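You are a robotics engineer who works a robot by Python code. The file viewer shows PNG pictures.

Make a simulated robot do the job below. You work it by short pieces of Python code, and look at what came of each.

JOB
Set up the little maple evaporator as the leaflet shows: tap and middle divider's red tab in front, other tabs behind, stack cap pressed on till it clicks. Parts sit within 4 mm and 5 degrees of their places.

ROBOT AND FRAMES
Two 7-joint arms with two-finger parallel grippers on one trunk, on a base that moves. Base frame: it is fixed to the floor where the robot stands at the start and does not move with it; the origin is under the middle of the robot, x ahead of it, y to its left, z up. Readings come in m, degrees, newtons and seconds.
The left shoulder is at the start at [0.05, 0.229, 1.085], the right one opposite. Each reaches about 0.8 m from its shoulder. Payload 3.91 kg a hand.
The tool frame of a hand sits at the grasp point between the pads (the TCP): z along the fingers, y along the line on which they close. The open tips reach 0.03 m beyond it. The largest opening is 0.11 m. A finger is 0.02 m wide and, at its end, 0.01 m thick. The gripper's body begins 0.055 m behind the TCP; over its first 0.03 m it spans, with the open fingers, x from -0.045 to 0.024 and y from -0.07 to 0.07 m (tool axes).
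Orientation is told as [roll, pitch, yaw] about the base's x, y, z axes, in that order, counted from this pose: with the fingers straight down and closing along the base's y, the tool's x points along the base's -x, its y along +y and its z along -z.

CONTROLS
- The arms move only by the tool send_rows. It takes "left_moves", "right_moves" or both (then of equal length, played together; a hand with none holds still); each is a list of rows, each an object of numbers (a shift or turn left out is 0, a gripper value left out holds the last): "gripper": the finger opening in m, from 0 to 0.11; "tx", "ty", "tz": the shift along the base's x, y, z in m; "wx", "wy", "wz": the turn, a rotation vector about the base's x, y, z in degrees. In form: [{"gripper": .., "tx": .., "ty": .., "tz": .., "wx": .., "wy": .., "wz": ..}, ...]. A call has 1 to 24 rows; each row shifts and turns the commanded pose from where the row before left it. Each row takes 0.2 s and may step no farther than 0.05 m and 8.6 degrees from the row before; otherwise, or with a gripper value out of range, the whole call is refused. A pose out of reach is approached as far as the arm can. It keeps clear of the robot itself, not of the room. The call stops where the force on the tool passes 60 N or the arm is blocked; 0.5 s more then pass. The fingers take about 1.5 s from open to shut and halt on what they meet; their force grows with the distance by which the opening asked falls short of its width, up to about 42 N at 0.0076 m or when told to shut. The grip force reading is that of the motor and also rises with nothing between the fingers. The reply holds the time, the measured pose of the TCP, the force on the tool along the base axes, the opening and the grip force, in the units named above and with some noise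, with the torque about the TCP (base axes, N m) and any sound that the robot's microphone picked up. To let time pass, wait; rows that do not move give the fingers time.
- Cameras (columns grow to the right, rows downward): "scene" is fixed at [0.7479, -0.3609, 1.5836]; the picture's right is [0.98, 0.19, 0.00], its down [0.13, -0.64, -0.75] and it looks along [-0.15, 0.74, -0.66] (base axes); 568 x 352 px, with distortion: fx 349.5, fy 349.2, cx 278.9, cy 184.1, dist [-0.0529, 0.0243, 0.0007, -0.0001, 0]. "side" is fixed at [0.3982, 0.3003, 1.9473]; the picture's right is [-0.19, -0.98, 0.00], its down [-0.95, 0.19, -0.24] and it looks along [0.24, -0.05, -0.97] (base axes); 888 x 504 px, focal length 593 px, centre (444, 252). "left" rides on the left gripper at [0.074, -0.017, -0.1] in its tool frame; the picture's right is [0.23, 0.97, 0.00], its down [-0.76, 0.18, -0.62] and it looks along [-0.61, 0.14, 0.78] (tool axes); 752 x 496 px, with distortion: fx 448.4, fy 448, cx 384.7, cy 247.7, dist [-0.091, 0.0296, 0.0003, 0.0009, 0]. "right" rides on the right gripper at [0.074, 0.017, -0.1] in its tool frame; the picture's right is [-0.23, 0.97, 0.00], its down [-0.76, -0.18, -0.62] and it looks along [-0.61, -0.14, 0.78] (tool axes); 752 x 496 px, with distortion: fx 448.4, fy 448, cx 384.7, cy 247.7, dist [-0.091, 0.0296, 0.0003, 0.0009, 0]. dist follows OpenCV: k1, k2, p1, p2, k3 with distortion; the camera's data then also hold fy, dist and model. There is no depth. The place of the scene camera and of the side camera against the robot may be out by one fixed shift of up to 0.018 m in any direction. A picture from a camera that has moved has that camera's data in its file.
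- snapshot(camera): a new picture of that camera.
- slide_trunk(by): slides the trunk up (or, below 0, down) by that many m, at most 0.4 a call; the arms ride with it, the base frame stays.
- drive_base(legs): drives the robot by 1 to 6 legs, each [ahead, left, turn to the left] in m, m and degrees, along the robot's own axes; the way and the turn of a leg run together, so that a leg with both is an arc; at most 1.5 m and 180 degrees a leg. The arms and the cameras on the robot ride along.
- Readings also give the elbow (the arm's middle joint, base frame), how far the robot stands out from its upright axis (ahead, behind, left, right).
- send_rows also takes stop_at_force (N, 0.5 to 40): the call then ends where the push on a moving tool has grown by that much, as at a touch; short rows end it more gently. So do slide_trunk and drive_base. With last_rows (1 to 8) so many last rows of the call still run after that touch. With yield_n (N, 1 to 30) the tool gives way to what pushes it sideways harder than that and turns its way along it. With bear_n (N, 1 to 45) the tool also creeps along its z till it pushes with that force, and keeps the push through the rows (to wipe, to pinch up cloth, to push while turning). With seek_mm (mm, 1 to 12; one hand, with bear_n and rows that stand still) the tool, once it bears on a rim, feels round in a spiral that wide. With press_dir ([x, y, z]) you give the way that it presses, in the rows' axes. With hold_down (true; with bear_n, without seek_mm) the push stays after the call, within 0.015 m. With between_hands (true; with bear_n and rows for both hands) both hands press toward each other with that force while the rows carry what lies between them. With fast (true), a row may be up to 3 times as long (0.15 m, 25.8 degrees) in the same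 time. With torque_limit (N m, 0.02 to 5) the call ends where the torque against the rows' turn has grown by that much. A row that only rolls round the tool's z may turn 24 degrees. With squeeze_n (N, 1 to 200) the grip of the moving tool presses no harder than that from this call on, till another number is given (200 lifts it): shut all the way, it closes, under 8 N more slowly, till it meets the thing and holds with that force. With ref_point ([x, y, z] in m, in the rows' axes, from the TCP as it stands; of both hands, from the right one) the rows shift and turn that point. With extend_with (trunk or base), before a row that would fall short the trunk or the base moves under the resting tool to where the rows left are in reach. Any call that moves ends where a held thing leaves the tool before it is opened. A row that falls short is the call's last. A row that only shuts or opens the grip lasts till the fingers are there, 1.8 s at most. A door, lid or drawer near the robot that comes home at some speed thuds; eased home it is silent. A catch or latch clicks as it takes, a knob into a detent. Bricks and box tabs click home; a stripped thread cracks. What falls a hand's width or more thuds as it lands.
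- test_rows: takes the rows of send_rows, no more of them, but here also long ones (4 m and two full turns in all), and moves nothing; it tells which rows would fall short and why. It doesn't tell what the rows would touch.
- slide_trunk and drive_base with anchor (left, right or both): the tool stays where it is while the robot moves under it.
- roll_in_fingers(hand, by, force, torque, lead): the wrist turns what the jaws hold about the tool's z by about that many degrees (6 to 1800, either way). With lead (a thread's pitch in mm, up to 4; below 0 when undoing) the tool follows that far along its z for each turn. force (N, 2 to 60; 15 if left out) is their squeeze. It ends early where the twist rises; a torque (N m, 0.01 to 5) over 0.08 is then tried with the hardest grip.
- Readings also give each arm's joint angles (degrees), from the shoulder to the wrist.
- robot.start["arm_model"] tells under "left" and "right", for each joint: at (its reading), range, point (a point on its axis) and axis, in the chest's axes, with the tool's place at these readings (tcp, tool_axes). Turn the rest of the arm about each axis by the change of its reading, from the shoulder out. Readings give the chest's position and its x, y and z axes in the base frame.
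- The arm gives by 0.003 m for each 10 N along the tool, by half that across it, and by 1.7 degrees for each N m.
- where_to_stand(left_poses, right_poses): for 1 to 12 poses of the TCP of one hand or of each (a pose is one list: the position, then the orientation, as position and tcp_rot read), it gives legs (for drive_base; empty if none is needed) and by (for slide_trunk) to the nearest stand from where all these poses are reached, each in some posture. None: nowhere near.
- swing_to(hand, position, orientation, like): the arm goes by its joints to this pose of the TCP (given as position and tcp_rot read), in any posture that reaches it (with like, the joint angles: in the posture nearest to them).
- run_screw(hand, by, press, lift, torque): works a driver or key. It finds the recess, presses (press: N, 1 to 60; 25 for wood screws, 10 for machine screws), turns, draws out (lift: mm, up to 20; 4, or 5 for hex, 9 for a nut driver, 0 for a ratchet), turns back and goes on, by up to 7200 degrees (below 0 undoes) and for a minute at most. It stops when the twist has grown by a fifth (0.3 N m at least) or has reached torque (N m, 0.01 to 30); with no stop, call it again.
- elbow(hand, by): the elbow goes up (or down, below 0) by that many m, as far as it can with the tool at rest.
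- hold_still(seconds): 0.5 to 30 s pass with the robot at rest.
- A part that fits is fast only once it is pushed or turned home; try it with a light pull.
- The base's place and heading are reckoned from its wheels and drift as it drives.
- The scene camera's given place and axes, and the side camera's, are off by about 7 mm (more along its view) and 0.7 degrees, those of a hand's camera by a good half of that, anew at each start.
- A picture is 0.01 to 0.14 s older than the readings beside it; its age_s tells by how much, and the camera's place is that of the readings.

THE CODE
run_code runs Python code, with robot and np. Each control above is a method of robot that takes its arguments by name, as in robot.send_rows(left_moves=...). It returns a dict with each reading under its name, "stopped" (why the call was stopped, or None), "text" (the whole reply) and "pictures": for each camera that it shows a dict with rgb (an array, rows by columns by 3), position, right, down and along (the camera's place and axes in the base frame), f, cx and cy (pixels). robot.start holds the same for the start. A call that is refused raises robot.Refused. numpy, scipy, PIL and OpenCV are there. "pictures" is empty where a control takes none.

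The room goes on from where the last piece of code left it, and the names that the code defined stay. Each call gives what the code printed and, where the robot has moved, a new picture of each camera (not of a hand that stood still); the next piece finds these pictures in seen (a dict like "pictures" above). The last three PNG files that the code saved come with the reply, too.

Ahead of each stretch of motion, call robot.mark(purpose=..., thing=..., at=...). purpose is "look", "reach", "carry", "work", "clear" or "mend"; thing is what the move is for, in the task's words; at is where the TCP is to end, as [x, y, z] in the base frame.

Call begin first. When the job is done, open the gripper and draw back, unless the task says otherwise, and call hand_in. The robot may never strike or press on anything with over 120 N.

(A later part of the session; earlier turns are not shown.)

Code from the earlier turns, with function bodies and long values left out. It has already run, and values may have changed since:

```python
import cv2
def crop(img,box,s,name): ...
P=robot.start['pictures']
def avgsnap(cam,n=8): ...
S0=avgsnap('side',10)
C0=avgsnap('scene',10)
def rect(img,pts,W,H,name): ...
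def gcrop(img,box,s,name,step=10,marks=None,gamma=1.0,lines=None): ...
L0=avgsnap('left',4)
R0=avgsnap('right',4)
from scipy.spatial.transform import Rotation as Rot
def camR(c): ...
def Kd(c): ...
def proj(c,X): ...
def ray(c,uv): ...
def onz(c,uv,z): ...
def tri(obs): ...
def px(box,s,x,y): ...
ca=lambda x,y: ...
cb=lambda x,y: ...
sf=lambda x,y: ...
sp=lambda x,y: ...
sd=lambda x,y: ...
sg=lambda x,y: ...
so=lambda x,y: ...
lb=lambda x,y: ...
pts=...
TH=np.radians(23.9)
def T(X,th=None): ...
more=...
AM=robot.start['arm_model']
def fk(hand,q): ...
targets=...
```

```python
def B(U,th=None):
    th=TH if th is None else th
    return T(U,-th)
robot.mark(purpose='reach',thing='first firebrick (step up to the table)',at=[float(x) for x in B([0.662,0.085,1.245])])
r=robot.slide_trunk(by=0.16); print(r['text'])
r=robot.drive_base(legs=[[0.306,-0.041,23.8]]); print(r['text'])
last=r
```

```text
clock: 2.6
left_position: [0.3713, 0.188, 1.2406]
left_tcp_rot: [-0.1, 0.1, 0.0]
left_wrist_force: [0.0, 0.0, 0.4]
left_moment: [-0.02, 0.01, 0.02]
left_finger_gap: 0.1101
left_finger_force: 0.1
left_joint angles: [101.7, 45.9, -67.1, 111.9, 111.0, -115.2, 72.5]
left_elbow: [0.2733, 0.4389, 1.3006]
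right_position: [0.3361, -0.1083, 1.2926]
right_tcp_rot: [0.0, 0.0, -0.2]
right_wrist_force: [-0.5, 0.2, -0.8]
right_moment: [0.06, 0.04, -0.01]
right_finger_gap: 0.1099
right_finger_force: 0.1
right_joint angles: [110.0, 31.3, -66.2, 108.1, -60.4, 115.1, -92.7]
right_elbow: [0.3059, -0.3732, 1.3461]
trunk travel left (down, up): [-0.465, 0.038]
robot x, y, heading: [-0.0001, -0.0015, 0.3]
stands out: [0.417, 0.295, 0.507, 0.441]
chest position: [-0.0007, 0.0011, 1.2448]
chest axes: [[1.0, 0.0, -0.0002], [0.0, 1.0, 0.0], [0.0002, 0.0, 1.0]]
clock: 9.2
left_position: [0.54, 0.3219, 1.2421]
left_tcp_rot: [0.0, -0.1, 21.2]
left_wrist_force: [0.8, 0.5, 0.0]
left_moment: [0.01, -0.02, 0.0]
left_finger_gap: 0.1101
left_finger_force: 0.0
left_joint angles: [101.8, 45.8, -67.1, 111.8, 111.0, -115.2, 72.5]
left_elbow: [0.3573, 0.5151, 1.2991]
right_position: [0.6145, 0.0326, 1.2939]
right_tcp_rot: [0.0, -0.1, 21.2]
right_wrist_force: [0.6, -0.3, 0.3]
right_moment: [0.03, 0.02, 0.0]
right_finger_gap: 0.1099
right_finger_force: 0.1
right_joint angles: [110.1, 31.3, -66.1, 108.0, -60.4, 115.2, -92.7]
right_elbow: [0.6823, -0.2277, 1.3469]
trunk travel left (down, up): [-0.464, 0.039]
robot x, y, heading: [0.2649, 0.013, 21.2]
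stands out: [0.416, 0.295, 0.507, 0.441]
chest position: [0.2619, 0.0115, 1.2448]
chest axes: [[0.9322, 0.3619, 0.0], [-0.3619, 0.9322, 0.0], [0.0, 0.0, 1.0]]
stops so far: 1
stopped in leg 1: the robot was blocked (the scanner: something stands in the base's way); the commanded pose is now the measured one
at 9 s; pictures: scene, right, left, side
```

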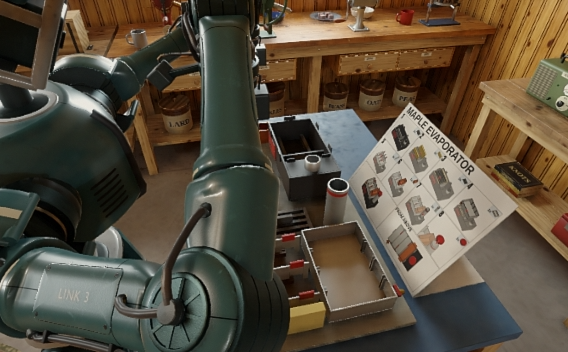

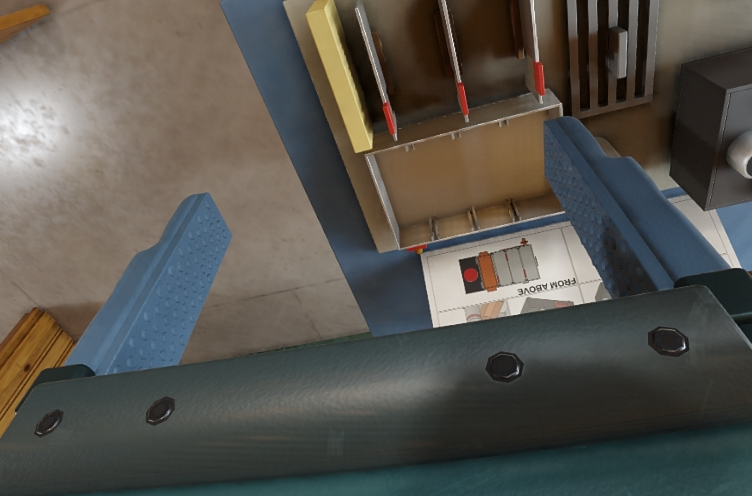

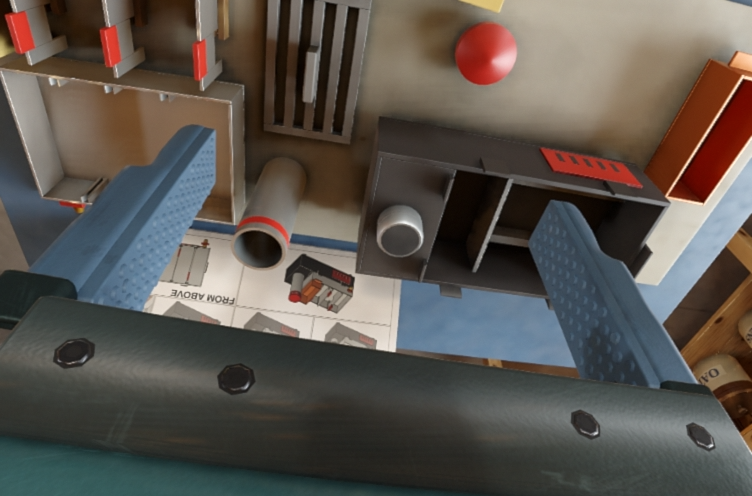

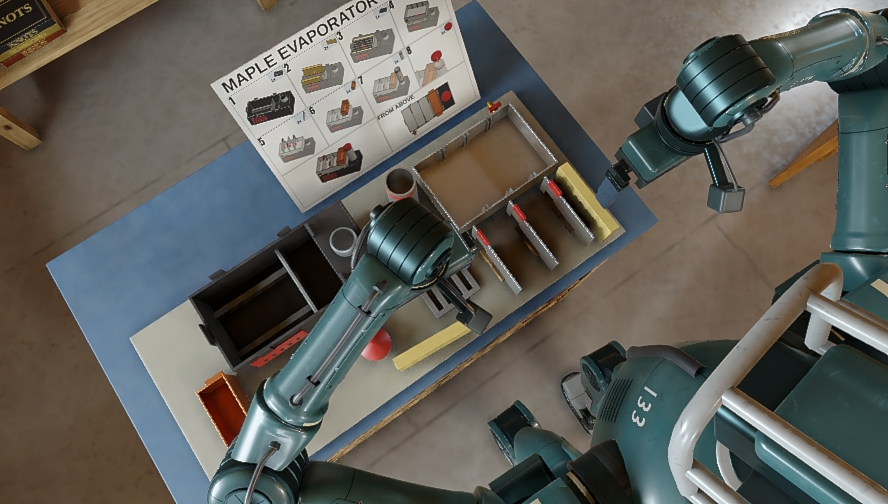

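```python
def avgsnap(cam,n=6):
    L=[];Ps=[];Rs=[];rs=[]
    for i in range(n):
        r=robot.snapshot(camera=cam); p=r['pictures'][cam]; L.append(p['rgb'].astype(np.float32)); Ps.append(p['position']); Rs.append(camR(p)); rs.append(r)
    q=dict(p); q['rgb']=np.clip(np.mean(L,0)+.5,0,255).astype(np.uint8)
    q['position']=np.mean(Ps,0); M=np.mean(Rs,0); q['right'],q['down'],q['along']=M; q['cam']=cam
    q['sd']=(np.std(Ps,0),np.std(Rs,0).max())
    h='right' if cam=='right' else 'left'
    if h+'_position' in r:
        q['tcp']=np.mean([x[h+'_position'] for x in rs],0); q['rot']=Rot.from_euler('xyz',[x[h+'_tcp_rot'] for x in rs],degrees=True).mean().as_euler('xyz',degrees=True)
        q['gap']=np.mean([x[h+'_finger_gap'] for x in rs]); q['F']=np.mean([x[h+'_wrist_force'] for x in rs],0); q['M']=np.mean([x[h+'_moment'] for x in rs],0)
    q['last']={k:v for k,v in r.items() if k!='pictures'}
    return q
L1=avgsnap('left'); R1=avgsnap('right'); S1=avgsnap('side',4)
print(L1['sd'],L1['last'])
gcrop(L1['rgb'],(0,0,380,280),4,'a.png',step=20,gamma=.8)
gcrop(L1['rgb'],(340,0,752,320),3.8,'b.png',step=20,gamma=.65)
gcrop(R1['rgb'],(280,0,752,330),3.3,'c.png',step=20,gamma=.7)
```

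```text
(array([0., 0., 0.]), np.float64(0.0)) {'stopped': None, 'text': 'taken', 'taken': ''}
at 9 s; pictures: a.png, b.png, c.png
```

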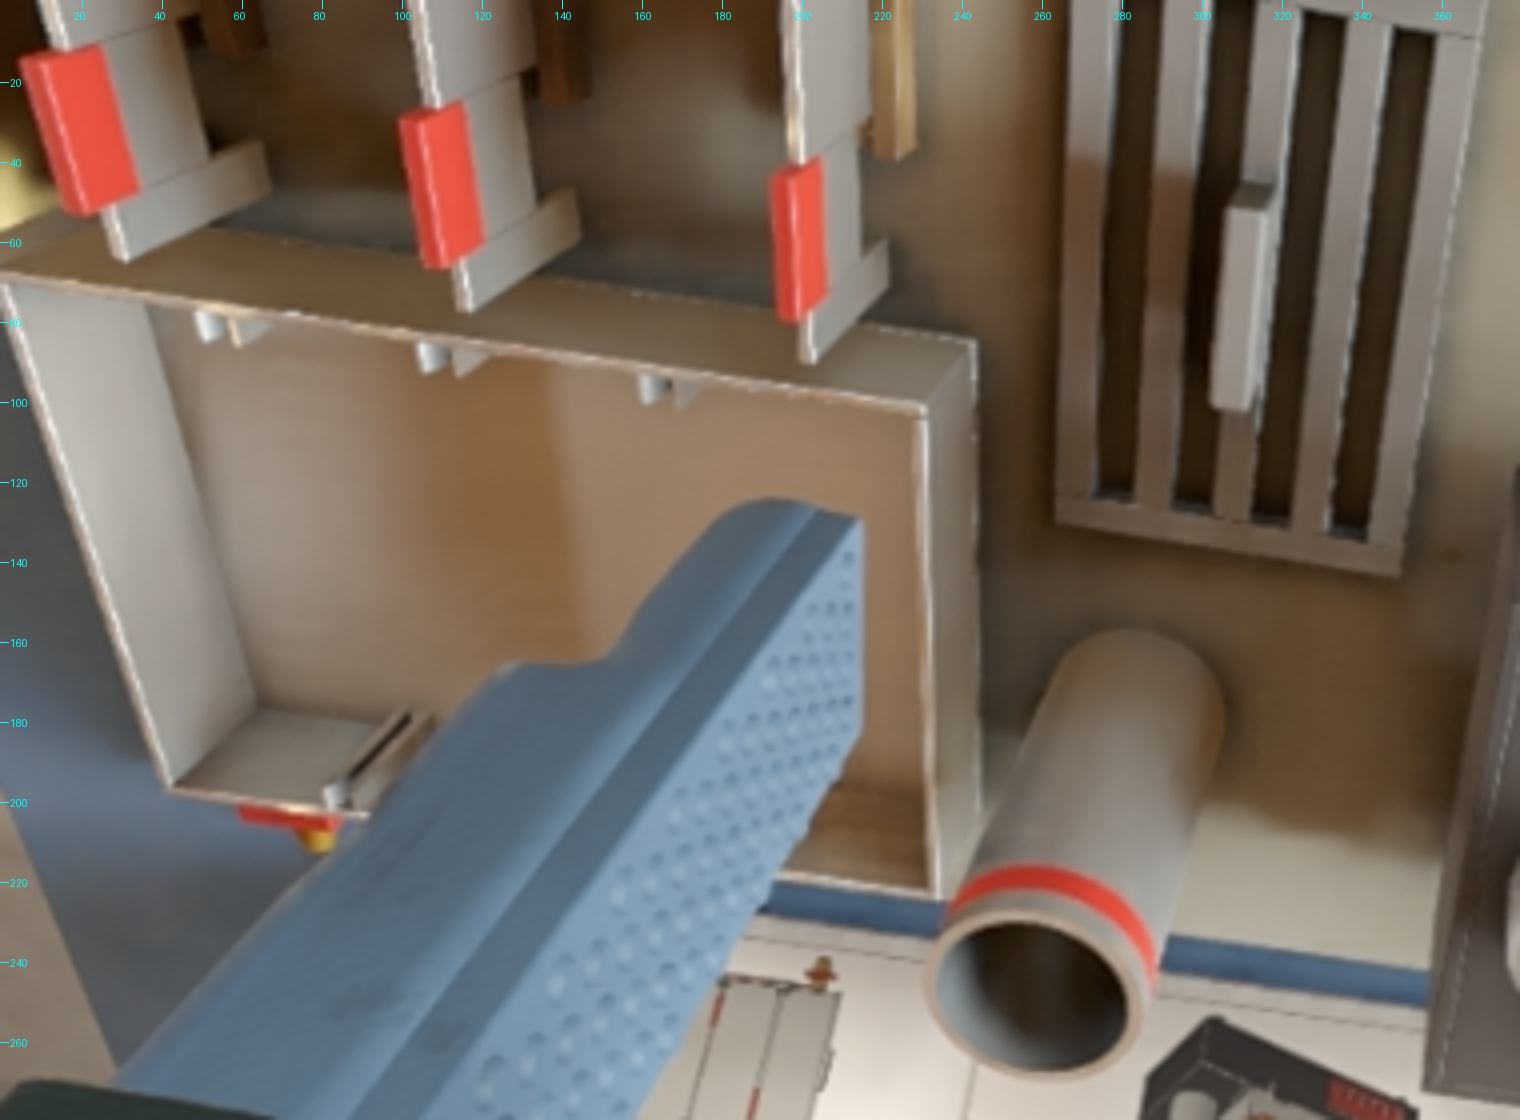

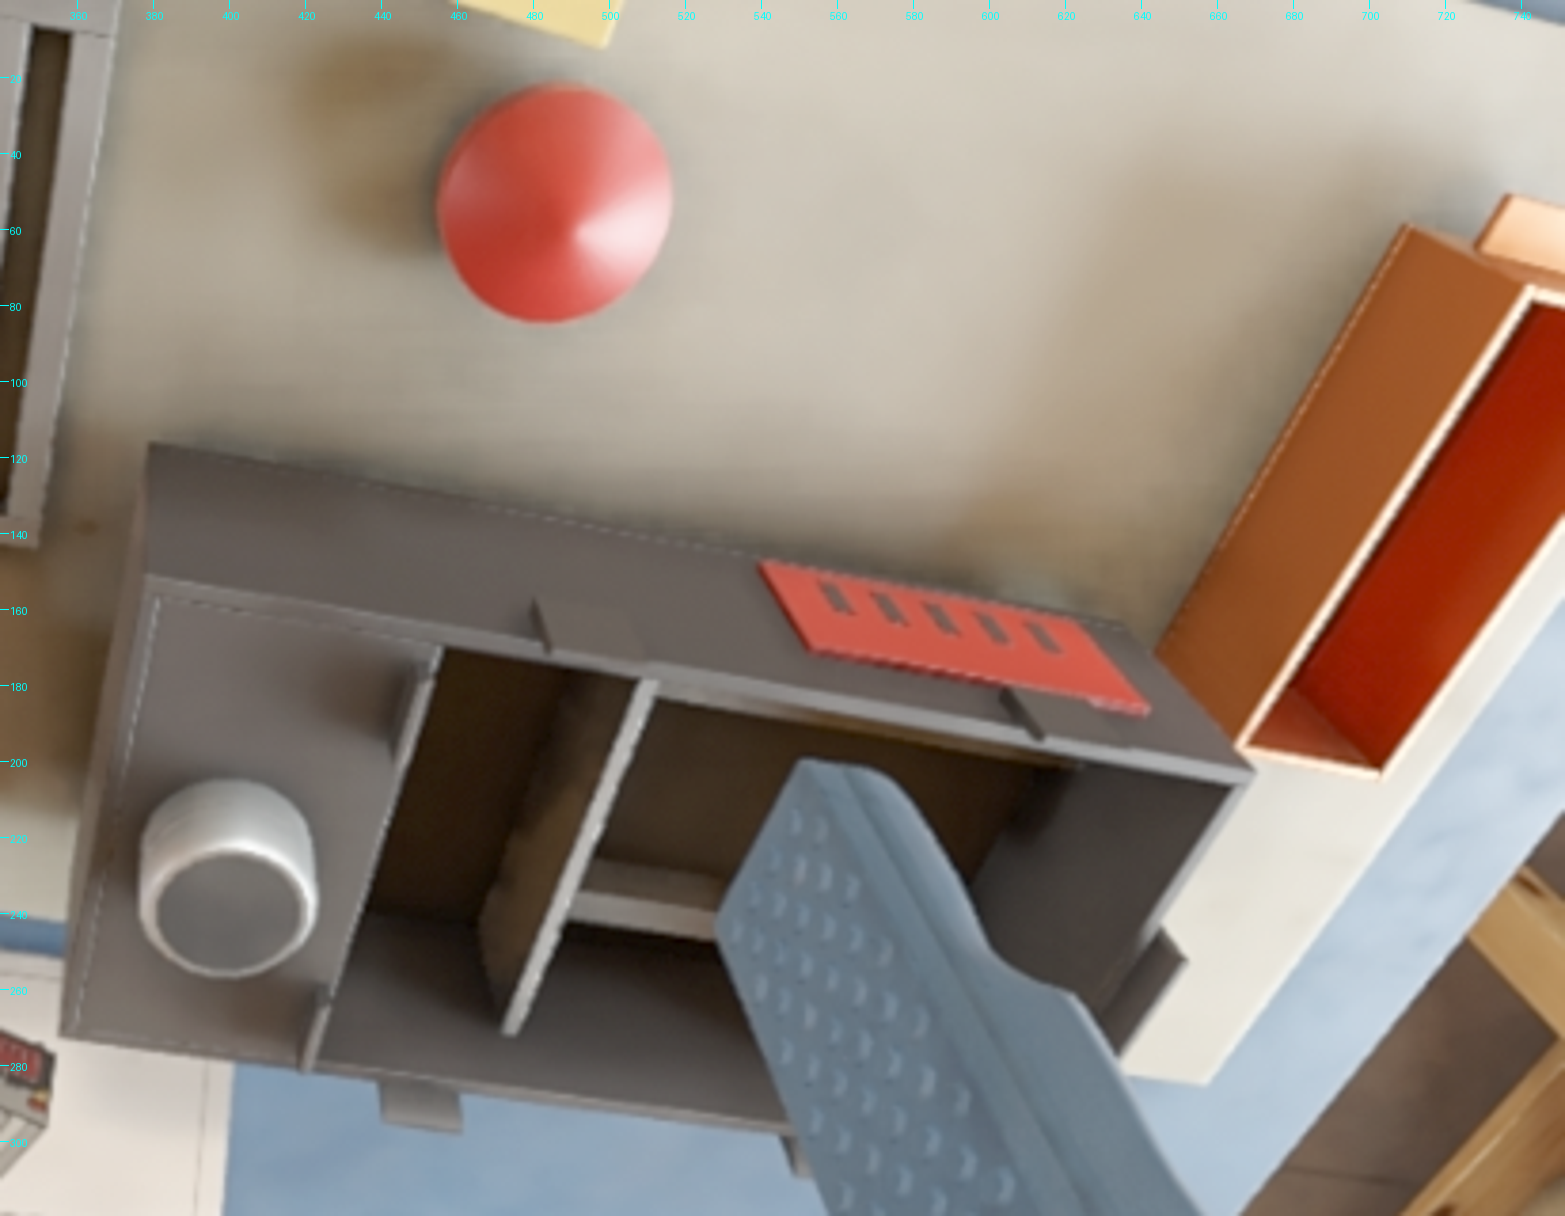

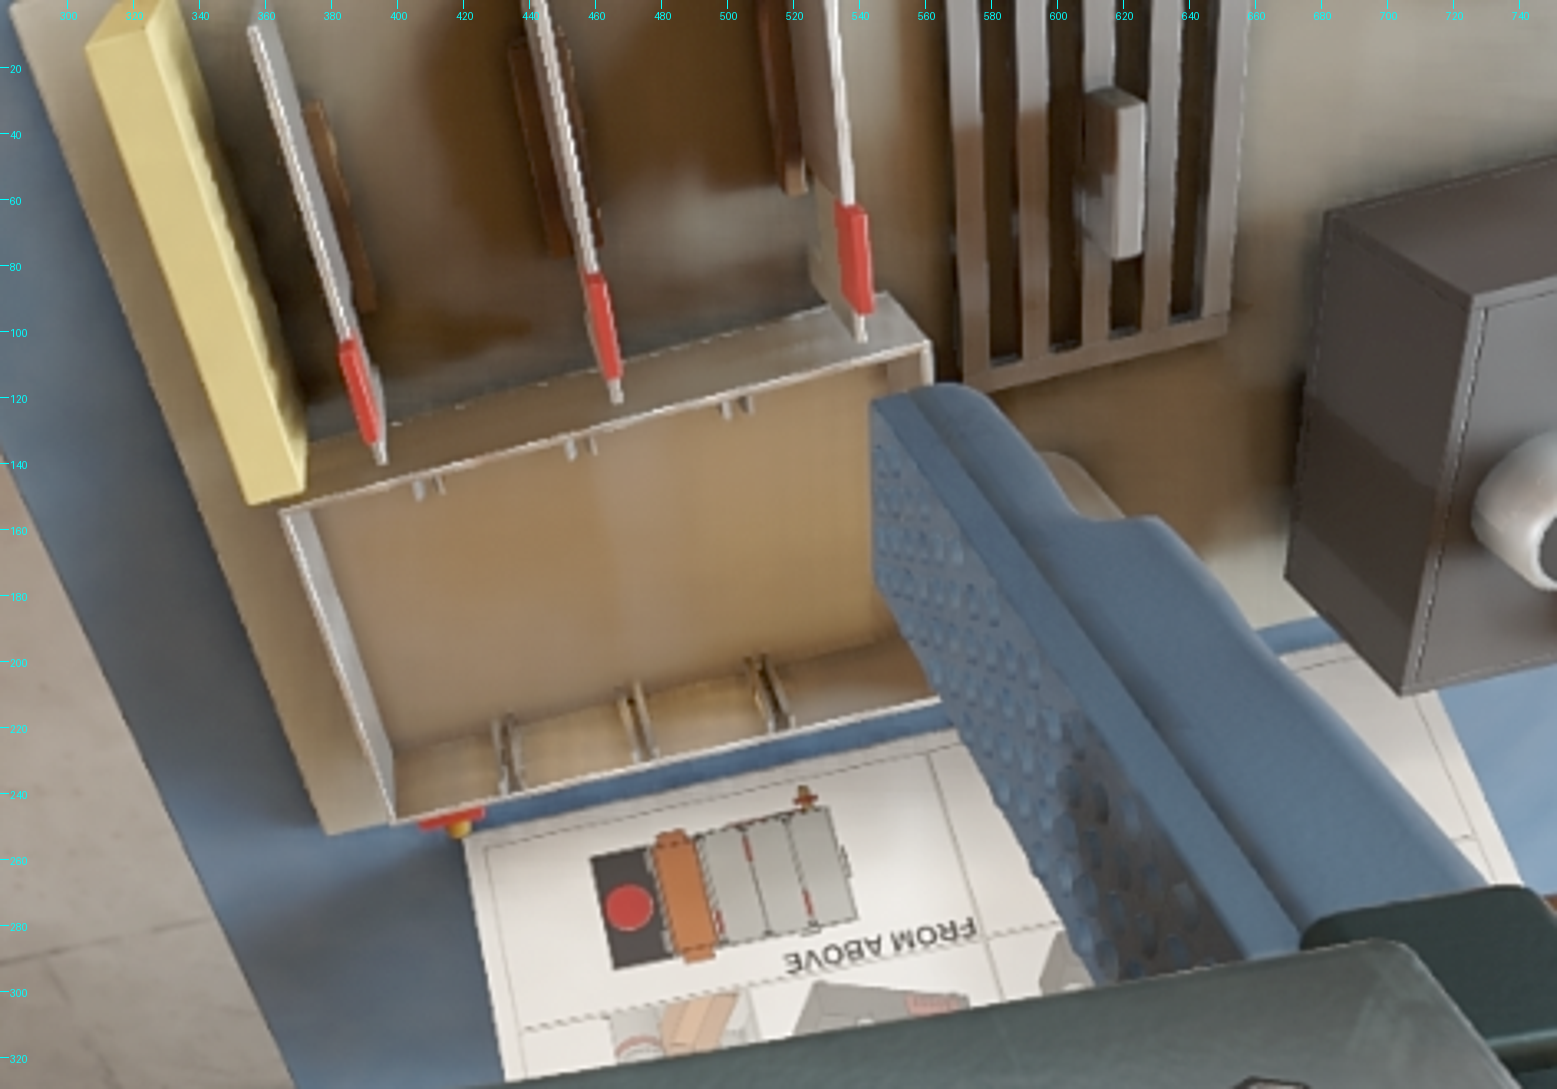

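```python
R0T=np.diag([-1.,1,-1])
def toolR(rot): return Rot.from_euler('xyz',rot,degrees=True).as_matrix()@R0T
for h,c,rr in (('left',L1,last),('right',R1,last),('left',L0,robot.start),('right',R0,robot.start),('left',seen['left'],last),('left',P['left'],robot.start)):
    Rt=toolR(rr[h+'_tcp_rot']); print(h,Rt.T@(c['position']-rr[h+'_position']), (camR(c)@Rt).ravel())
gcrop(L1['rgb'],(150,110,240,210),12,'a.png',gamma=.8)
gcrop(L1['rgb'],(515,190,605,290),12,'b.png',gamma=.8)
gcrop(R1['rgb'],(445,230,555,305),13,'c.png',gamma=1)
```

```text
left [ 0.0722 -0.0177 -0.1019] [ 0.2286  0.9735 -0.     -0.7622  0.179  -0.6221 -0.6057  0.1422  0.7829]
right [ 0.0737  0.0183 -0.0989] [-0.2263  0.9741 -0.0003 -0.7631 -0.1774 -0.6214 -0.6053 -0.1404  0.7835]
left [ 0.0744 -0.0176 -0.1005] [ 0.2279  0.9737 -0.0013 -0.762   0.1775 -0.6228 -0.6062  0.1429  0.7824]
right [ 0.074   0.0178 -0.1012] [-0.2255  0.9742  0.0012 -0.7619 -0.1756 -0.6234 -0.6071 -0.1415  0.7819]
left [ 0.0722 -0.0177 -0.1019] [ 0.2286  0.9735 -0.     -0.7622  0.179  -0.6221 -0.6057  0.1422  0.7829]
left [ 0.0744 -0.0176 -0.1005] [ 0.2279  0.9737 -0.0013 -0.762   0.1775 -0.6228 -0.6062  0.1429  0.7824]
at 9 s; pictures: a.png, b.png, c.png
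```

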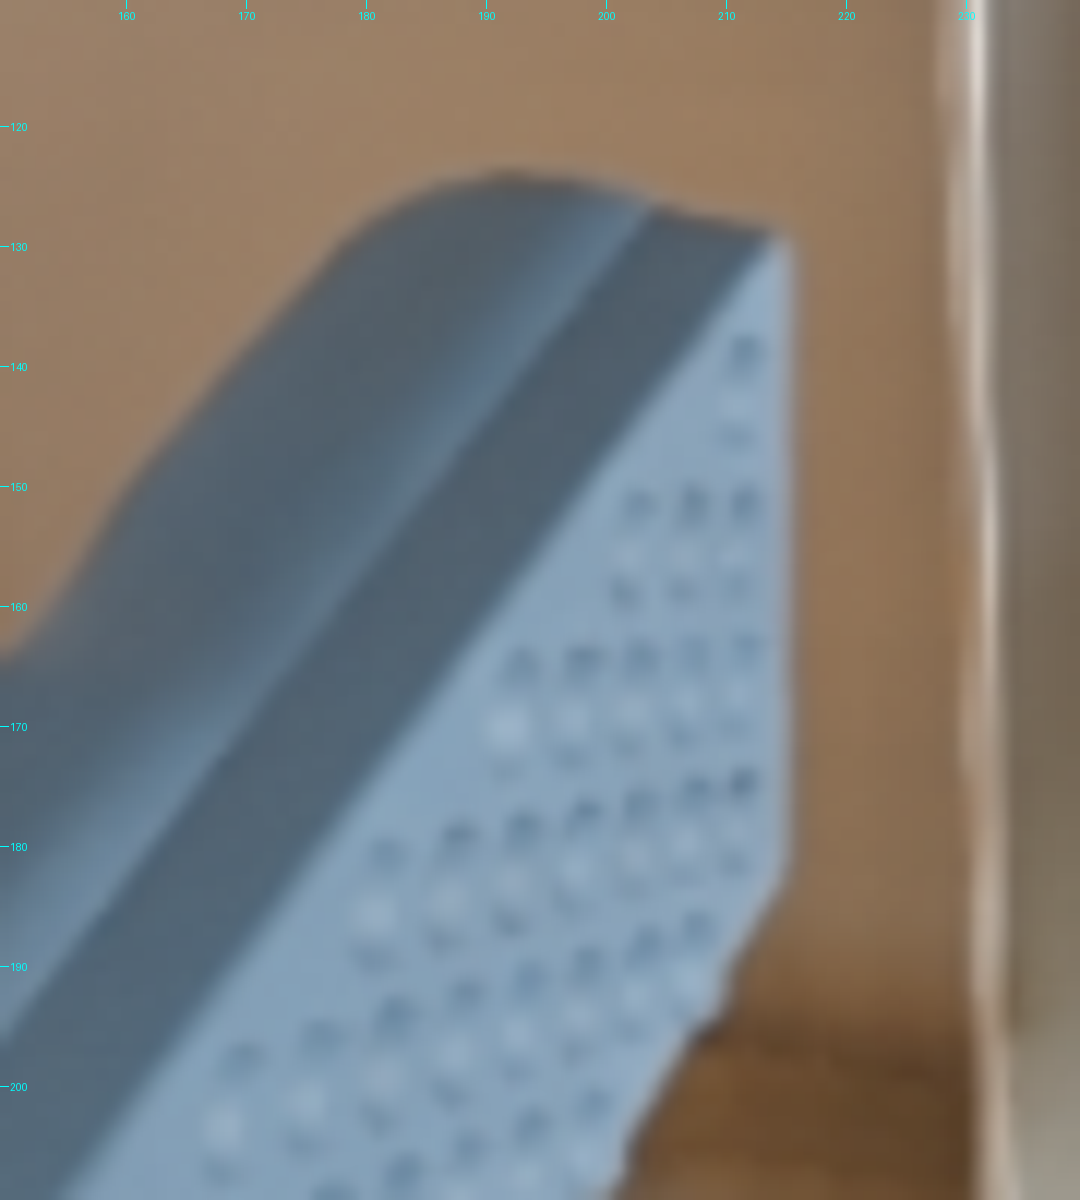

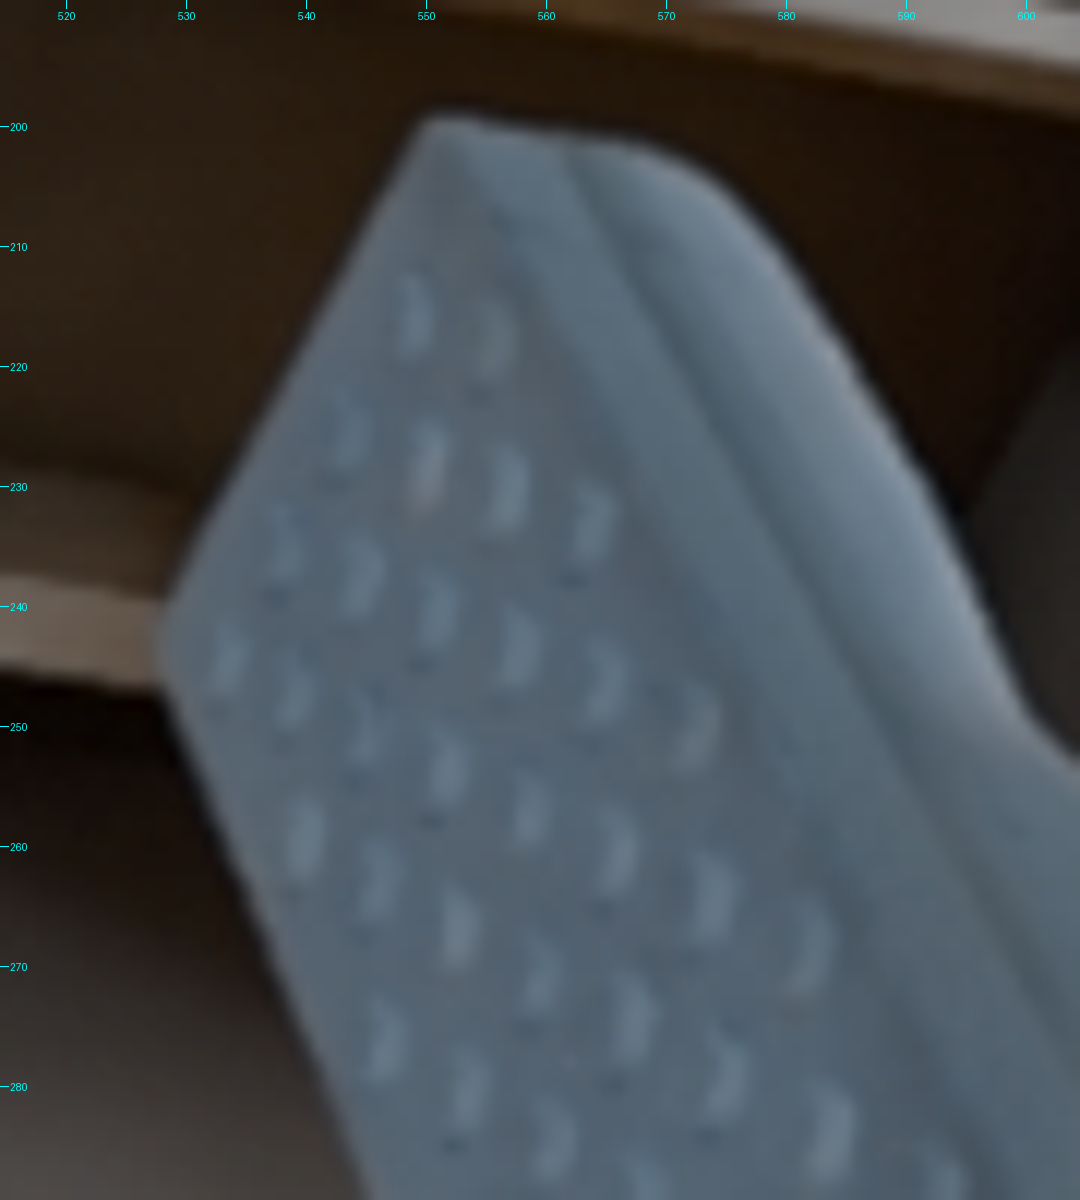

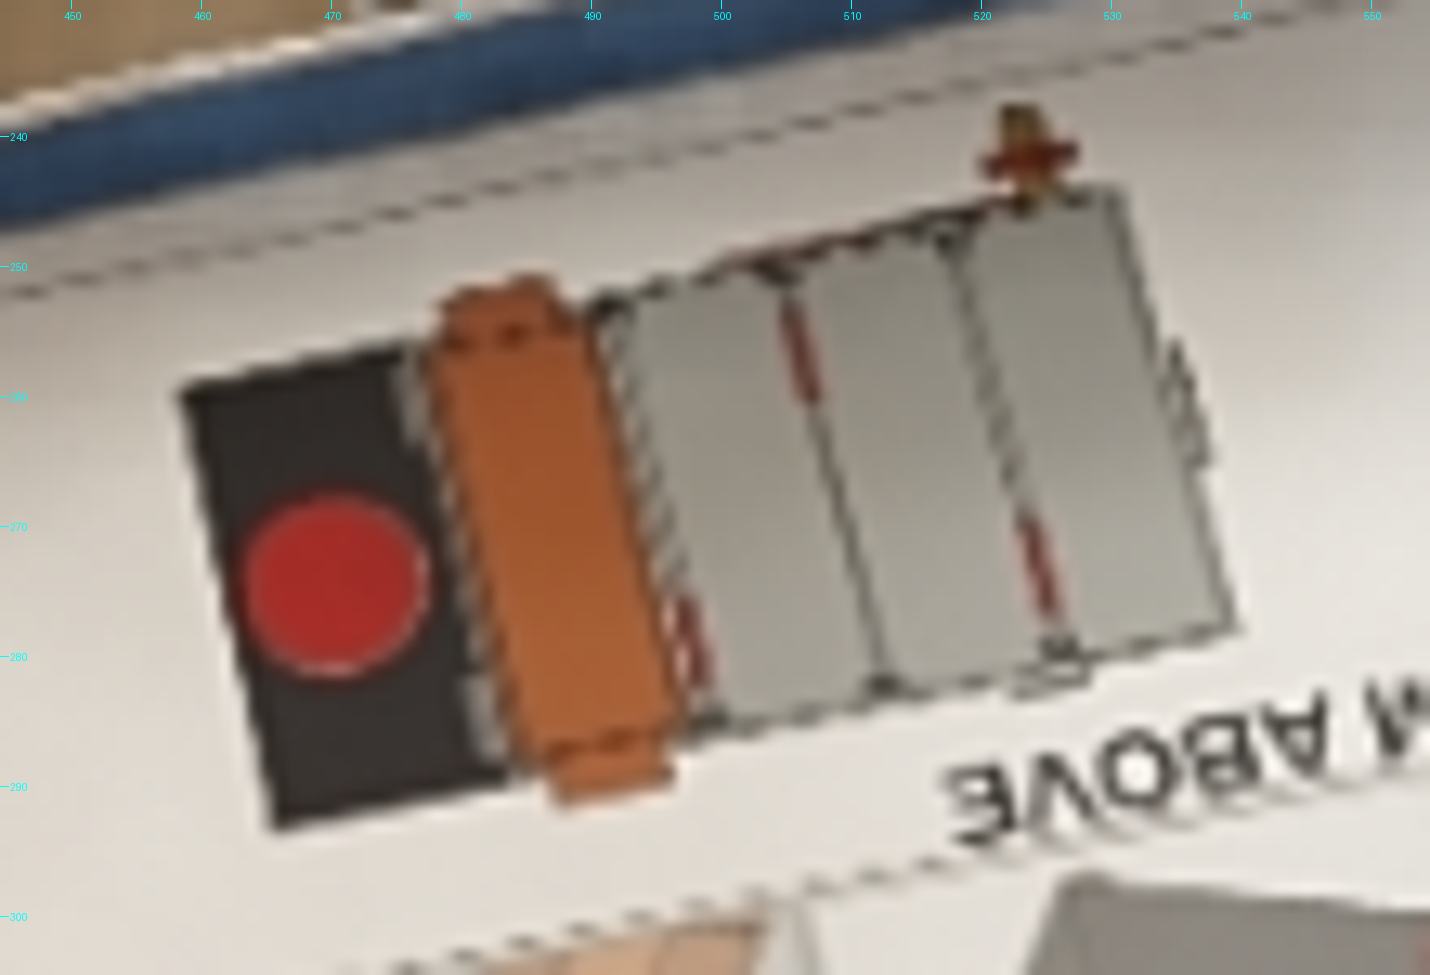

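```python
def orth(M):
    U,_,Vt=np.linalg.svd(M); return U@Vt
MN={'left':camR(L0)@orth(np.array(AM['left']['tool_axes']).T),'right':camR(R0)@orth(np.array(AM['right']['tool_axes']).T)}
CN={'left':np.array([0.0739,-0.0172,-0.1]),'right':np.array([0.0739,0.0172,-0.1])}
print(MN)
RZ=lambda a:np.array([[np.cos(a),-np.sin(a),0],[np.sin(a),np.cos(a),0],[0,0,1.]])
RTB=RZ(-TH)   # base->table
def toolpose(c):   # in table frame, from the hand camera's given pose
    h=c['cam']; Rt=camR(c).T@MN[h]; t=c['position']-Rt@CN[h]
    return RTB@t, RTB@Rt
PAR={};PRI={}
def par(n,v,s): PAR[n]=float(v); PRI[n]=(float(v),float(s))
def par6(n,st,sr):
    for i in range(3): par(f'{n}_t{i}',0,st); par(f'{n}_r{i}',0,np.radians(sr))
def g6(p,n): return np.array([p[f'{n}_t{i}'] for i in range(3)]), cv2.Rodrigues(np.array([p[f'{n}_r{i}'] for i in range(3)]))[0]
par6('side',.008,.7);par6('scene',.008,.7);par6('left',.004,.4);par6('right',.004,.4)
for i in range(3): par(f'sh{i}',0,.012)
par('shr',0,np.radians(1))
IM={}
def addim(n,c,cam,st=.0003,sr=.03):
    c['cam']=cam; IM[n]=c
    if cam in('left','right'): c['tp']=toolpose(c); par6('im'+n,st,sr)
    c['R0']=camR(c)
def tool(n,p=None):
    p=PAR if p is None else p
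    c=IM[n]; t,R=c['tp']; dt,dR=g6(p,'im'+n); return t+dt,dR@R
def cam(n,p=None):
    p=PAR if p is None else p
    c=IM[n]; h=c['cam']; dt,dR=g6(p,h)
    if h in('left','right'):
        t,R=tool(n,p); pos=t+R@(CN[h]+dt); M=MN[h]@dR.T@R.T
    else:
        G=RZ(p['shr']); o=np.array([.3,0,0])
        pos=G@(RTB@c['position']+dt-o)+o+np.array([p['sh0'],p['sh1'],p['sh2']]); M=c['R0']@RTB.T@dR.T@G.T
    q={k:c[k] for k in('f','fy','cx','cy','dist','rgb') if k in c}; q['position']=pos; q['right'],q['down'],q['along']=M; q['M']=M
    return q
def camR(c):
    if 'M' in c and np.shape(c['M'])==(3,3): return c['M']
    return orth(np.array([c['right'],c['down'],c['along']],float))
par('z0',.877,.03)
def obj(n,u,v,a=0): par(n+'_u',u,.05);par(n+'_v',v,.05);par(n+'_a',np.radians(a),.2)
def W(p,n,x,y,z):
    a=p[n+'_a'];c,s=np.cos(a),np.sin(a)
    return np.array([p[n+'_u']+c*x-s*y,p[n+'_v']+s*x+c*y,p['z0']+z])
obj('fb',.795,.218);obj('pan',.79,-.19);obj('d1',.634,-.101);obj('d2',.634,-.182);obj('d3',.634,-.262);obj('b1',.576,.073,85);obj('b2',.628,-.298);obj('gr',.682,-.006);obj('pre',.67,.422);obj('st',.82,-.03);obj('cap',.638,.16)
for n,v in dict(fbW=.15,fbL=.3,fbH=.097,fbB=.012,panW=.148,panL=.226,panH=.05,dL=.141,dH=.06,bL=.15,bT=.02,bH=.07,grL=.149,grW=.095,grH=.008,ghL=.05,ghT=.01,ghH=.033,preL=.14,preW=.053,preH=.05,stH=.14,capH=.037,colH=.03,colY=-.115).items(): par(n,v,.01)
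par('fw',.02,.002);par('fz',.03,.0007);par('fy',0,.0005);par('fx',0,.0005)
def box(n,a,b,h,sx,sy,ins=0): return lambda p:W(p,n,sx*(p[a]/2-ins),sy*((p[b]/2-ins) if b else 0),p[h] if h else 0)
LM={}
for nm,sx,sy in(('FR',-1,-1),('FL',-1,1),('BR',1,-1),('BL',1,1)):
    LM['fb_'+nm]=box('fb','fbW','fbL','fbH',sx,sy);LM['fb_'+nm+'b']=box('fb','fbW','fbL','fbB',sx,sy)
    LM['pan_'+nm]=box('pan','panW','panL','panH',sx,sy,.001);LM['pan_'+nm+'b']=box('pan','panW','panL',None,sx,sy)
    LM['b2_'+nm]=box('b2','bL','bT','bH',sx,sy);LM['b2_'+nm+'b']=box('b2','bL','bT',None,sx,sy)
    LM['b1_'+nm]=box('b1','bL','bT','bH',sy,-sx);LM['b1_'+nm+'b']=box('b1','bL','bT',None,sy,-sx)
    LM['gr_'+nm]=box('gr','grL','grW','grH',sx,sy);LM['gh_'+nm]=box('gr','ghL','ghT','ghH',sx,sy)
    LM['pre_'+nm]=box('pre','preL','preW','preH',sx,sy,.001);LM['pre_'+nm+'b']=box('pre','preL','preW',None,sx,sy)
for d in('d1','d2','d3'):
    for nm,sx in(('F',-1),('B',1)):
        LM[d+'_'+nm]=box(d,'dL',None,'dH',sx,0);LM[d+'_'+nm+'b']=box(d,'dL',None,None,sx,0)
LM['collar']=lambda p:W(p,'fb',0,p['colY'],p['fbH']+p['colH'])
LM['stack']=lambda p:W(p,'st',0,0,p['stH']); LM['cap']=lambda p:W(p,'cap',0,0,p['capH'])
def free(n,X):
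    for i in range(3): par(f'{n}_{i}',X[i],.05)
    LM[n]=lambda p:np.array([p[f'{n}_{i}'] for i in range(3)])
obj('matBR',.9,-.34);LM['mat_BR']=lambda p:W(p,'matBR',0,0,0)
obj('matBL',.9,.49);LM['mat_BL']=lambda p:W(p,'matBL',0,0,0)
addim('S0',S0,'side');addim('C0',C0,'scene');addim('L1',L1,'left');addim('R1',R1,'right')
OBS=[]
def ob(im,lm,uv,s=.5): OBS.append((im,lm,np.array(uv,float),s))
for k,(a,b,l) in pts.items():
    ob('S0',k,a,.4); ob('C0',k,b,.4)
for k in('pre_FL','pre_FR','pre_FRb','gr_BL'): ob('S0',k,more[k][0],.4); ob('C0',k,more[k][1],.6)
ob('S0','pre_BL',so(160,375));ob('S0','pre_BR',so(427,200));ob('S0','gr_FR',sg(1222,657));ob('S0','gr_BR',sg(803,87));ob('S0','gh_FR',sg(905,556));ob('S0','gh_BR',sg(765,358));ob('S0','mat_BL',(129,337.5),1)
la=lambda x,y:px((0,0),4,x,y); lb1=lambda x,y:px((340,0),3.8,x,y); ra=lambda x,y:px((280,0),3.3,x,y)
for k,uv in dict(pan_FL=la(921,409),pan_BL=la(934,893),pan_BR=la(168,790),pan_FLb=la(977,339),d1_B=la(809,363),d2_B=la(466,312),d3_B=la(122,262),gr_BR=la(1055,523),gr_BL=la(1401,577),gh_BR=la(1209,407),gh_BL=la(1249,411),gh_FR=la(1227,204),gh_FL=la(1267,210),stack=la(1034,995),
   fb_FR=lb1(146,575),fb_FRb=lb1(149,441),fb_BR=lb1(59,1037),fb_FL=lb1(1256,770),fb_FLb=lb1(1122,621),collar=lb1(229,911),b1_BL=lb1(606,49),pre_FRb=lb1(1406,222),pre_FR=lb1(1530,292),pre_BR=lb1(1243,745),pre_BL=lb1(1381,775),mat_BL=lb1(1208,1084)).items(): ob('L1',k,uv,.6)
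ob('L1','cap',lb1(566,230),1.5)
for k,uv in dict(b2_FR=ra(85,47),b2_FL=ra(145,27),b2_BR=ra(249,505),b2_BL=ra(304,490),d3_F=ra(252,27),d3_B=ra(383,465),d2_B=ra(618,403),d1_B=ra(862,341),pan_FR=ra(283,513),pan_FL=ra(927,344),pan_BR=ra(394,822),pan_FLb=ra(887,291),gh_FR=ra(1116,107),gh_FL=ra(1145,102),gh_BR=ra(1114,260),gh_BL=ra(1142,254),gr_BL=ra(1228,334),fb_FRb=ra(1325,212),fb_BRb=ra(1283,577),fb_FR=ra(1472,296),fb_BR=ra(1402,696),mat_BR=ra(329,835)).items(): ob('R1',k,uv,.6)
TL={}  # landmarks in the tool frame
def ftip(sx,sy,gap=.11): return lambda p:np.array([p['fx']+sx*p['fw']/2,sy*(gap/2+p['fy']),p['fz']])
for k,(sx,sy,uv) in dict(f1=(1,-1,(215.3,128.8)),f2=(-1,-1,(215.2,182.5)),f3=(1,1,(550.0,198.8)),f4=(-1,1,(526.8,243))).items():
    TL[k]=ftip(sx,sy); ob('L1',k,uv,.7)
LOBS=[]  # (im, lmA, lmB, pixels, sigma): pixels lie on the line A-B
def point(k,im,p):
    if k in TL:
        t,R=tool(IM[im].get('hand_im',im),p); return t+R@TL[k](p)
    return LM[k](p)
EXTRA=[]
def resid(p,detail=False):
    cs={n:cam(n,p) for n in {o[0] for o in OBS}|{o[0] for o in LOBS}}; out=[];D=[]
    by={}
    for o in OBS: by.setdefault(o[0],[]).append(o)
    for im,os_ in by.items():
        e=proj(cs[im],[point(o[1],im,p) for o in os_])-np.array([o[2] for o in os_])
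        out.append((e/np.array([[o[3]] for o in os_])).ravel())
        if detail: D+=[(im,o[1],ee) for o,ee in zip(os_,e)]
    for im,a,b,nv,s in LOBS:
        c=cs[im]; A=c['M']@(point(a,im,p)-c['position']); Bb=c['M']@(point(b,im,p)-c['position'])
        n=np.cross(A,Bb); e=(nv@n)/np.hypot(n[0],n[1])*c['f']; out.append(e/s)
        if detail: D.append((im,a+'-'+b,e))
    for f in EXTRA: out.append(np.atleast_1d(f(p)))
    return D if detail else np.concatenate(out)
def solve(thr=1.2):
    global COV,KEYS
    KEYS=list(PAR); m=np.array([PRI[k][0] for k in KEYS]); s=np.array([PRI[k][1] for k in KEYS])
    x=(np.array([PAR[k] for k in KEYS])-m)/s
    f=lambda x:resid(dict(zip(KEYS,m+s*x)))
    for it in range(3):
        r0=f(x); J=np.array([(f(x+1e-4*e)-r0)/1e-4 for e in np.eye(len(x))]).T
        for j in range(4):
            r0=f(x); w=1/np.maximum(1,np.abs(r0)/2)
            H=J.T@(J*w[:,None])+np.eye(len(x)); dx=-np.linalg.solve(H,J.T@(w*r0)+x); x=x+dx
        if it>=1 and np.abs(dx).max()<1e-2: break
    PAR.update(zip(KEYS,m+s*x)); COV=np.linalg.inv(H)*np.outer(s,s)
    print('rms',np.sqrt(np.mean(f(x)**2)))
    for im,k,e in resid(PAR,True):
        if np.abs(e).max()>thr: print('  ',im,k,np.round(e,1))
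def show(*pre):
    o=[]
    for i,k in enumerate(KEYS):
        if any(k.startswith(q) for q in pre):
            sc=180/np.pi if (k.endswith('_a') or '_r' in k or k=='shr') else 1000
            o.append(f'{k}={PAR[k]*sc:.2f}±{np.sqrt(COV[i,i])*sc:.2f}')
    print(' '.join(o))
import time;t0=time.time();solve();print(time.time()-t0);show('')
```

```text
{'left': array([[ 0.2275,  0.9738,  0.0003],
       [-0.7619,  0.1782, -0.6227],
       [-0.6064,  0.1414,  0.7825]]), 'right': array([[-0.2263,  0.974 ,  0.0015],
       [-0.7616, -0.176 , -0.6236],
       [-0.6072, -0.1423,  0.7817]])}
rms 0.5931387228114149
   S0 d1_B [-0.4 -1.2]
   L1 cap [ 1.5 -1.1]
0.18210721015930176
side_t0=2.16±5.86 side_r0=0.07±0.17 side_t1=5.63±5.95 side_r1=-0.31±0.19 side_t2=-0.01±5.65 side_r2=-0.09±0.39 scene_t0=0.78±6.03 scene_r0=0.28±0.13 scene_t1=-1.31±6.30 scene_r1=-0.07±0.17 scene_t2=-1.86±5.39 scene_r2=0.16±0.39 left_t0=0.79±0.87 left_r0=0.13±0.11 left_t1=0.14±0.44 left_r1=0.19±0.17 left_t2=2.23±1.24 left_r2=0.03±0.13 right_t0=-2.27±1.80 right_r0=0.12±0.16 right_t1=1.60±2.40 right_r1=-0.28±0.18 right_t2=-0.43±1.78 right_r2=0.04±0.15 sh0=6.54±5.63 sh1=9.76±5.83 sh2=-4.20±6.02 shr=0.41±0.41 z0=870.17±4.27 fb_u=804.35±2.55 fb_v=237.55±1.83 fb_a=0.35±0.14 pan_u=803.12±2.56 pan_v=-170.85±2.06 pan_a=0.67±0.16 d1_u=646.10±1.55 d1_v=-83.31±1.36 d1_a=0.25±0.27 d2_u=646.37±1.61 d2_v=-164.38±1.95 d2_a=0.54±0.32 d3_u=646.93±1.67 d3_v=-244.34±2.56 d3_a=0.33±0.27 b1_u=586.39±1.26 b1_v=91.87±0.81 b1_a=85.10±0.25 b2_u=640.83±1.68 b2_v=-280.99±2.84 b2_a=0.34±0.21 gr_u=697.44±1.81 gr_v=12.96±0.83 gr_a=0.28±0.21 pre_u=676.19±1.85 pre_v=441.23±3.51 pre_a=0.10±0.27 st_u=832.11±2.76 st_v=-10.29±1.04 st_a=0.00±11.46 cap_u=647.14±1.63 cap_v=178.88±1.48 cap_a=0.00±11.46 fbW=148.71±1.32 fbL=298.97±2.60 fbH=99.54±1.16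 fbB=15.53±1.01 panW=148.57±1.31 panL=226.26±1.89 panH=49.22±0.90 dL=142.20±1.23 dH=59.11±0.98 bL=150.24±1.29 bT=18.94±0.39 bH=68.96±1.06 grL=149.17±1.43 grW=96.02±1.01 grH=7.98±1.13 ghL=49.90±0.59 ghT=9.39±0.41 ghH=32.84±1.08 preL=139.18±1.31 preW=52.27±0.71 preH=54.36±0.99 stH=139.24±1.70 capH=38.09±1.84 colH=28.35±0.91 colY=-114.88±1.13 fw=19.34±0.31 fz=29.93±0.68 fy=0.19±0.45 fx=0.05±0.49 matBR_u=916.61±3.55 matBR_v=-322.27±3.35 matBR_a=0.00±11.46 matBL_u=911.86±3.79 matBL_v=537.61±4.66 matBL_a=0.00±11.46 imL1_t0=-0.02±0.30 imL1_r0=-0.00±0.03 imL1_t1=-0.02±0.30 imL1_r1=0.00±0.03 imL1_t2=0.00±0.30 imL1_r2=-0.00±0.03 imR1_t0=0.01±0.30 imR1_r0=-0.00±0.03 imR1_t1=0.01±0.30 imR1_r1=-0.00±0.03 imR1_t2=0.00±0.30 imR1_r2=-0.00±0.03
at 9 s; pictures: none, as the robot has not moved
```

```python
def Rpsi(psi,tilt=(0,0)): return Rot.from_rotvec(np.radians([tilt[0],tilt[1],0])).as_matrix()@RZ(np.radians(psi))@R0T
PSI={'left':0.,'right':0.}
def now(h='left'):
    c=dict(robot.snapshot(camera=h)['pictures'][h]); c['cam']=h; t,R=toolpose(c)
    return t,R
def decomp(R,near):
    z=-R[:,2]; ax=np.cross([0,0,1],z); n=np.linalg.norm(ax); rv=ax/n*np.arcsin(n) if n>1e-9 else np.zeros(3)
    Q=Rot.from_rotvec(rv).as_matrix().T@R@R0T; psi=np.degrees(np.arctan2(Q[1,0],Q[0,0])); psi+=360*np.round((near-psi)/360)
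    return psi,np.degrees(rv[:2])
def state(h='left'):
    t,R=now(h); psi,tl=decomp(R,PSI[h]); return np.r_[t,psi,tl]
def mkpath(s0,wps,rad=.03,vp=.04,vr=8.,n=None,acc=.45):
    Q=[np.array(s0,float)]+[np.r_[w,np.zeros(6-len(w))] for w in wps]
    rads=rad if hasattr(rad,'__len__') else [rad]*len(Q)
    D=[Q[0]]
    for i in range(1,len(Q)-1):
        a,b,c=Q[i-1],Q[i],Q[i+1]; r=rads[i-1]
        fa=min(1 if i==1 else .5,r/max(np.linalg.norm((b-a)[:3]),1e-6)); fc=min(1 if i==len(Q)-2 else .5,r/max(np.linalg.norm((c-b)[:3]),1e-6))
        p=b+(a-b)*fa;q=b+(c-b)*fc
        D+=[(1-t)**2*p+2*t*(1-t)*b+t*t*q for t in np.linspace(0,1,15)]
    D.append(Q[-1]);D=np.array(D);d=np.diff(D,axis=0)
    S=np.r_[0,np.cumsum(np.maximum(np.linalg.norm(d[:,:3],axis=1)/vp,np.linalg.norm(d[:,3:],axis=1)/vr)+1e-9)]
    prof=lambda n:np.array([min(1,acc*(i+.8),acc*.8*(n-i-.3)) for i in range(n)])
    if n is None:
        n=1
        while prof(n).sum()<S[-1]: n+=1
    s=np.r_[0,np.cumsum(prof(n))]; s*=S[-1]/s[-1]
    return np.array([np.interp(s,S,D[:,j]) for j in range(6)]).T
def torows(X,grip=None):
    rows=[]
    for i,(a,b) in enumerate(zip(X[:-1],X[1:])):
        dt=RTB.T@(b[:3]-a[:3]); w=RTB.T@Rot.from_matrix(Rpsi(b[3],b[4:])@Rpsi(a[3],a[4:]).T).as_rotvec(degrees=True)
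        rows.append(dict(tx=float(dt[0]),ty=float(dt[1]),tz=float(dt[2]),wx=float(w[0]),wy=float(w[1]),wz=float(w[2])))
    if grip is not None:
        for k,g in (grip.items() if isinstance(grip,dict) else [(0,grip)]): rows[min(k,len(rows)-1)]['gripper']=float(g)
    return rows
def rep(r,h='left'):
    s=state(h)
    print('t',r['clock'],'pose',np.round(s[:3]*1000,1),np.round(s[3:],2),'F',np.round(RTB@np.array(r[h+'_wrist_force']),1),'M',np.round(RTB@np.array(r[h+'_moment']),2),'gap',r[h+'_finger_gap'],r[h+'_finger_force'],'q',r[h+'_joint angles'],'elb',T(r[h+'_elbow']),'stop',r['stopped'])
    known=('clock','left_','right_','trunk travel','robot x','stands out','chest')
    for l in r['text'].split('\n'):
        if not l.startswith(known) or 'mean' in l: print('   |',l)
    return s
def go(wps,grip=None,test=False,s0=None,tail=None,rad=.03,vp=.04,vr=8.,n=None,acc=.45,**kw):
    global last
    s0=state() if s0 is None else s0
    X=mkpath(s0,wps,rad,vp,vr,n,acc); rows=torows(X,grip)+(tail or [])
    if test:
        k=int(np.ceil((len(X)-1)/23)); Y=np.vstack([X[:-1:k],X[-1]])
        print(len(rows),'rows;',robot.test_rows(left_moves=torows(Y))['text']); return X
    for i in range(0,len(rows),24):
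        last=robot.send_rows(left_moves=rows[i:i+24],**kw)
        PSI['left']=X[min(i+24,len(X)-1)][3]
        if last['stopped']: break
    return rep(last)
sl=state('left');sr=state('right');print(sl,sr)
g1=W(PAR,'b1',-0.011,0,PAR['bH']);psi1=np.degrees(PAR['b1_a'])-180
XL=mkpath(sl,[[g1[0],g1[1],g1[2]+.075,psi1]])
XR=mkpath(sr,[[.45,-.47,1.2,-20],[.42,-.52,1.04,-30]],rad=.1,n=len(XL)-1)
rl,rr=torows(XL,.045),torows(XR);print(len(rl),np.linalg.norm(np.diff(XR[:,:3],axis=0),axis=1).max())
print(robot.test_rows(left_moves=rl,right_moves=rr)['text'])
```

```text
[ 0.6257  0.075   1.244  -2.6354  0.0041 -0.0603] [ 0.575  -0.2179  1.2926 -2.6971  0.1358  0.0287]
14 0.037754178883830106
every row is in reach
at 9 s; pictures: scene, side
```

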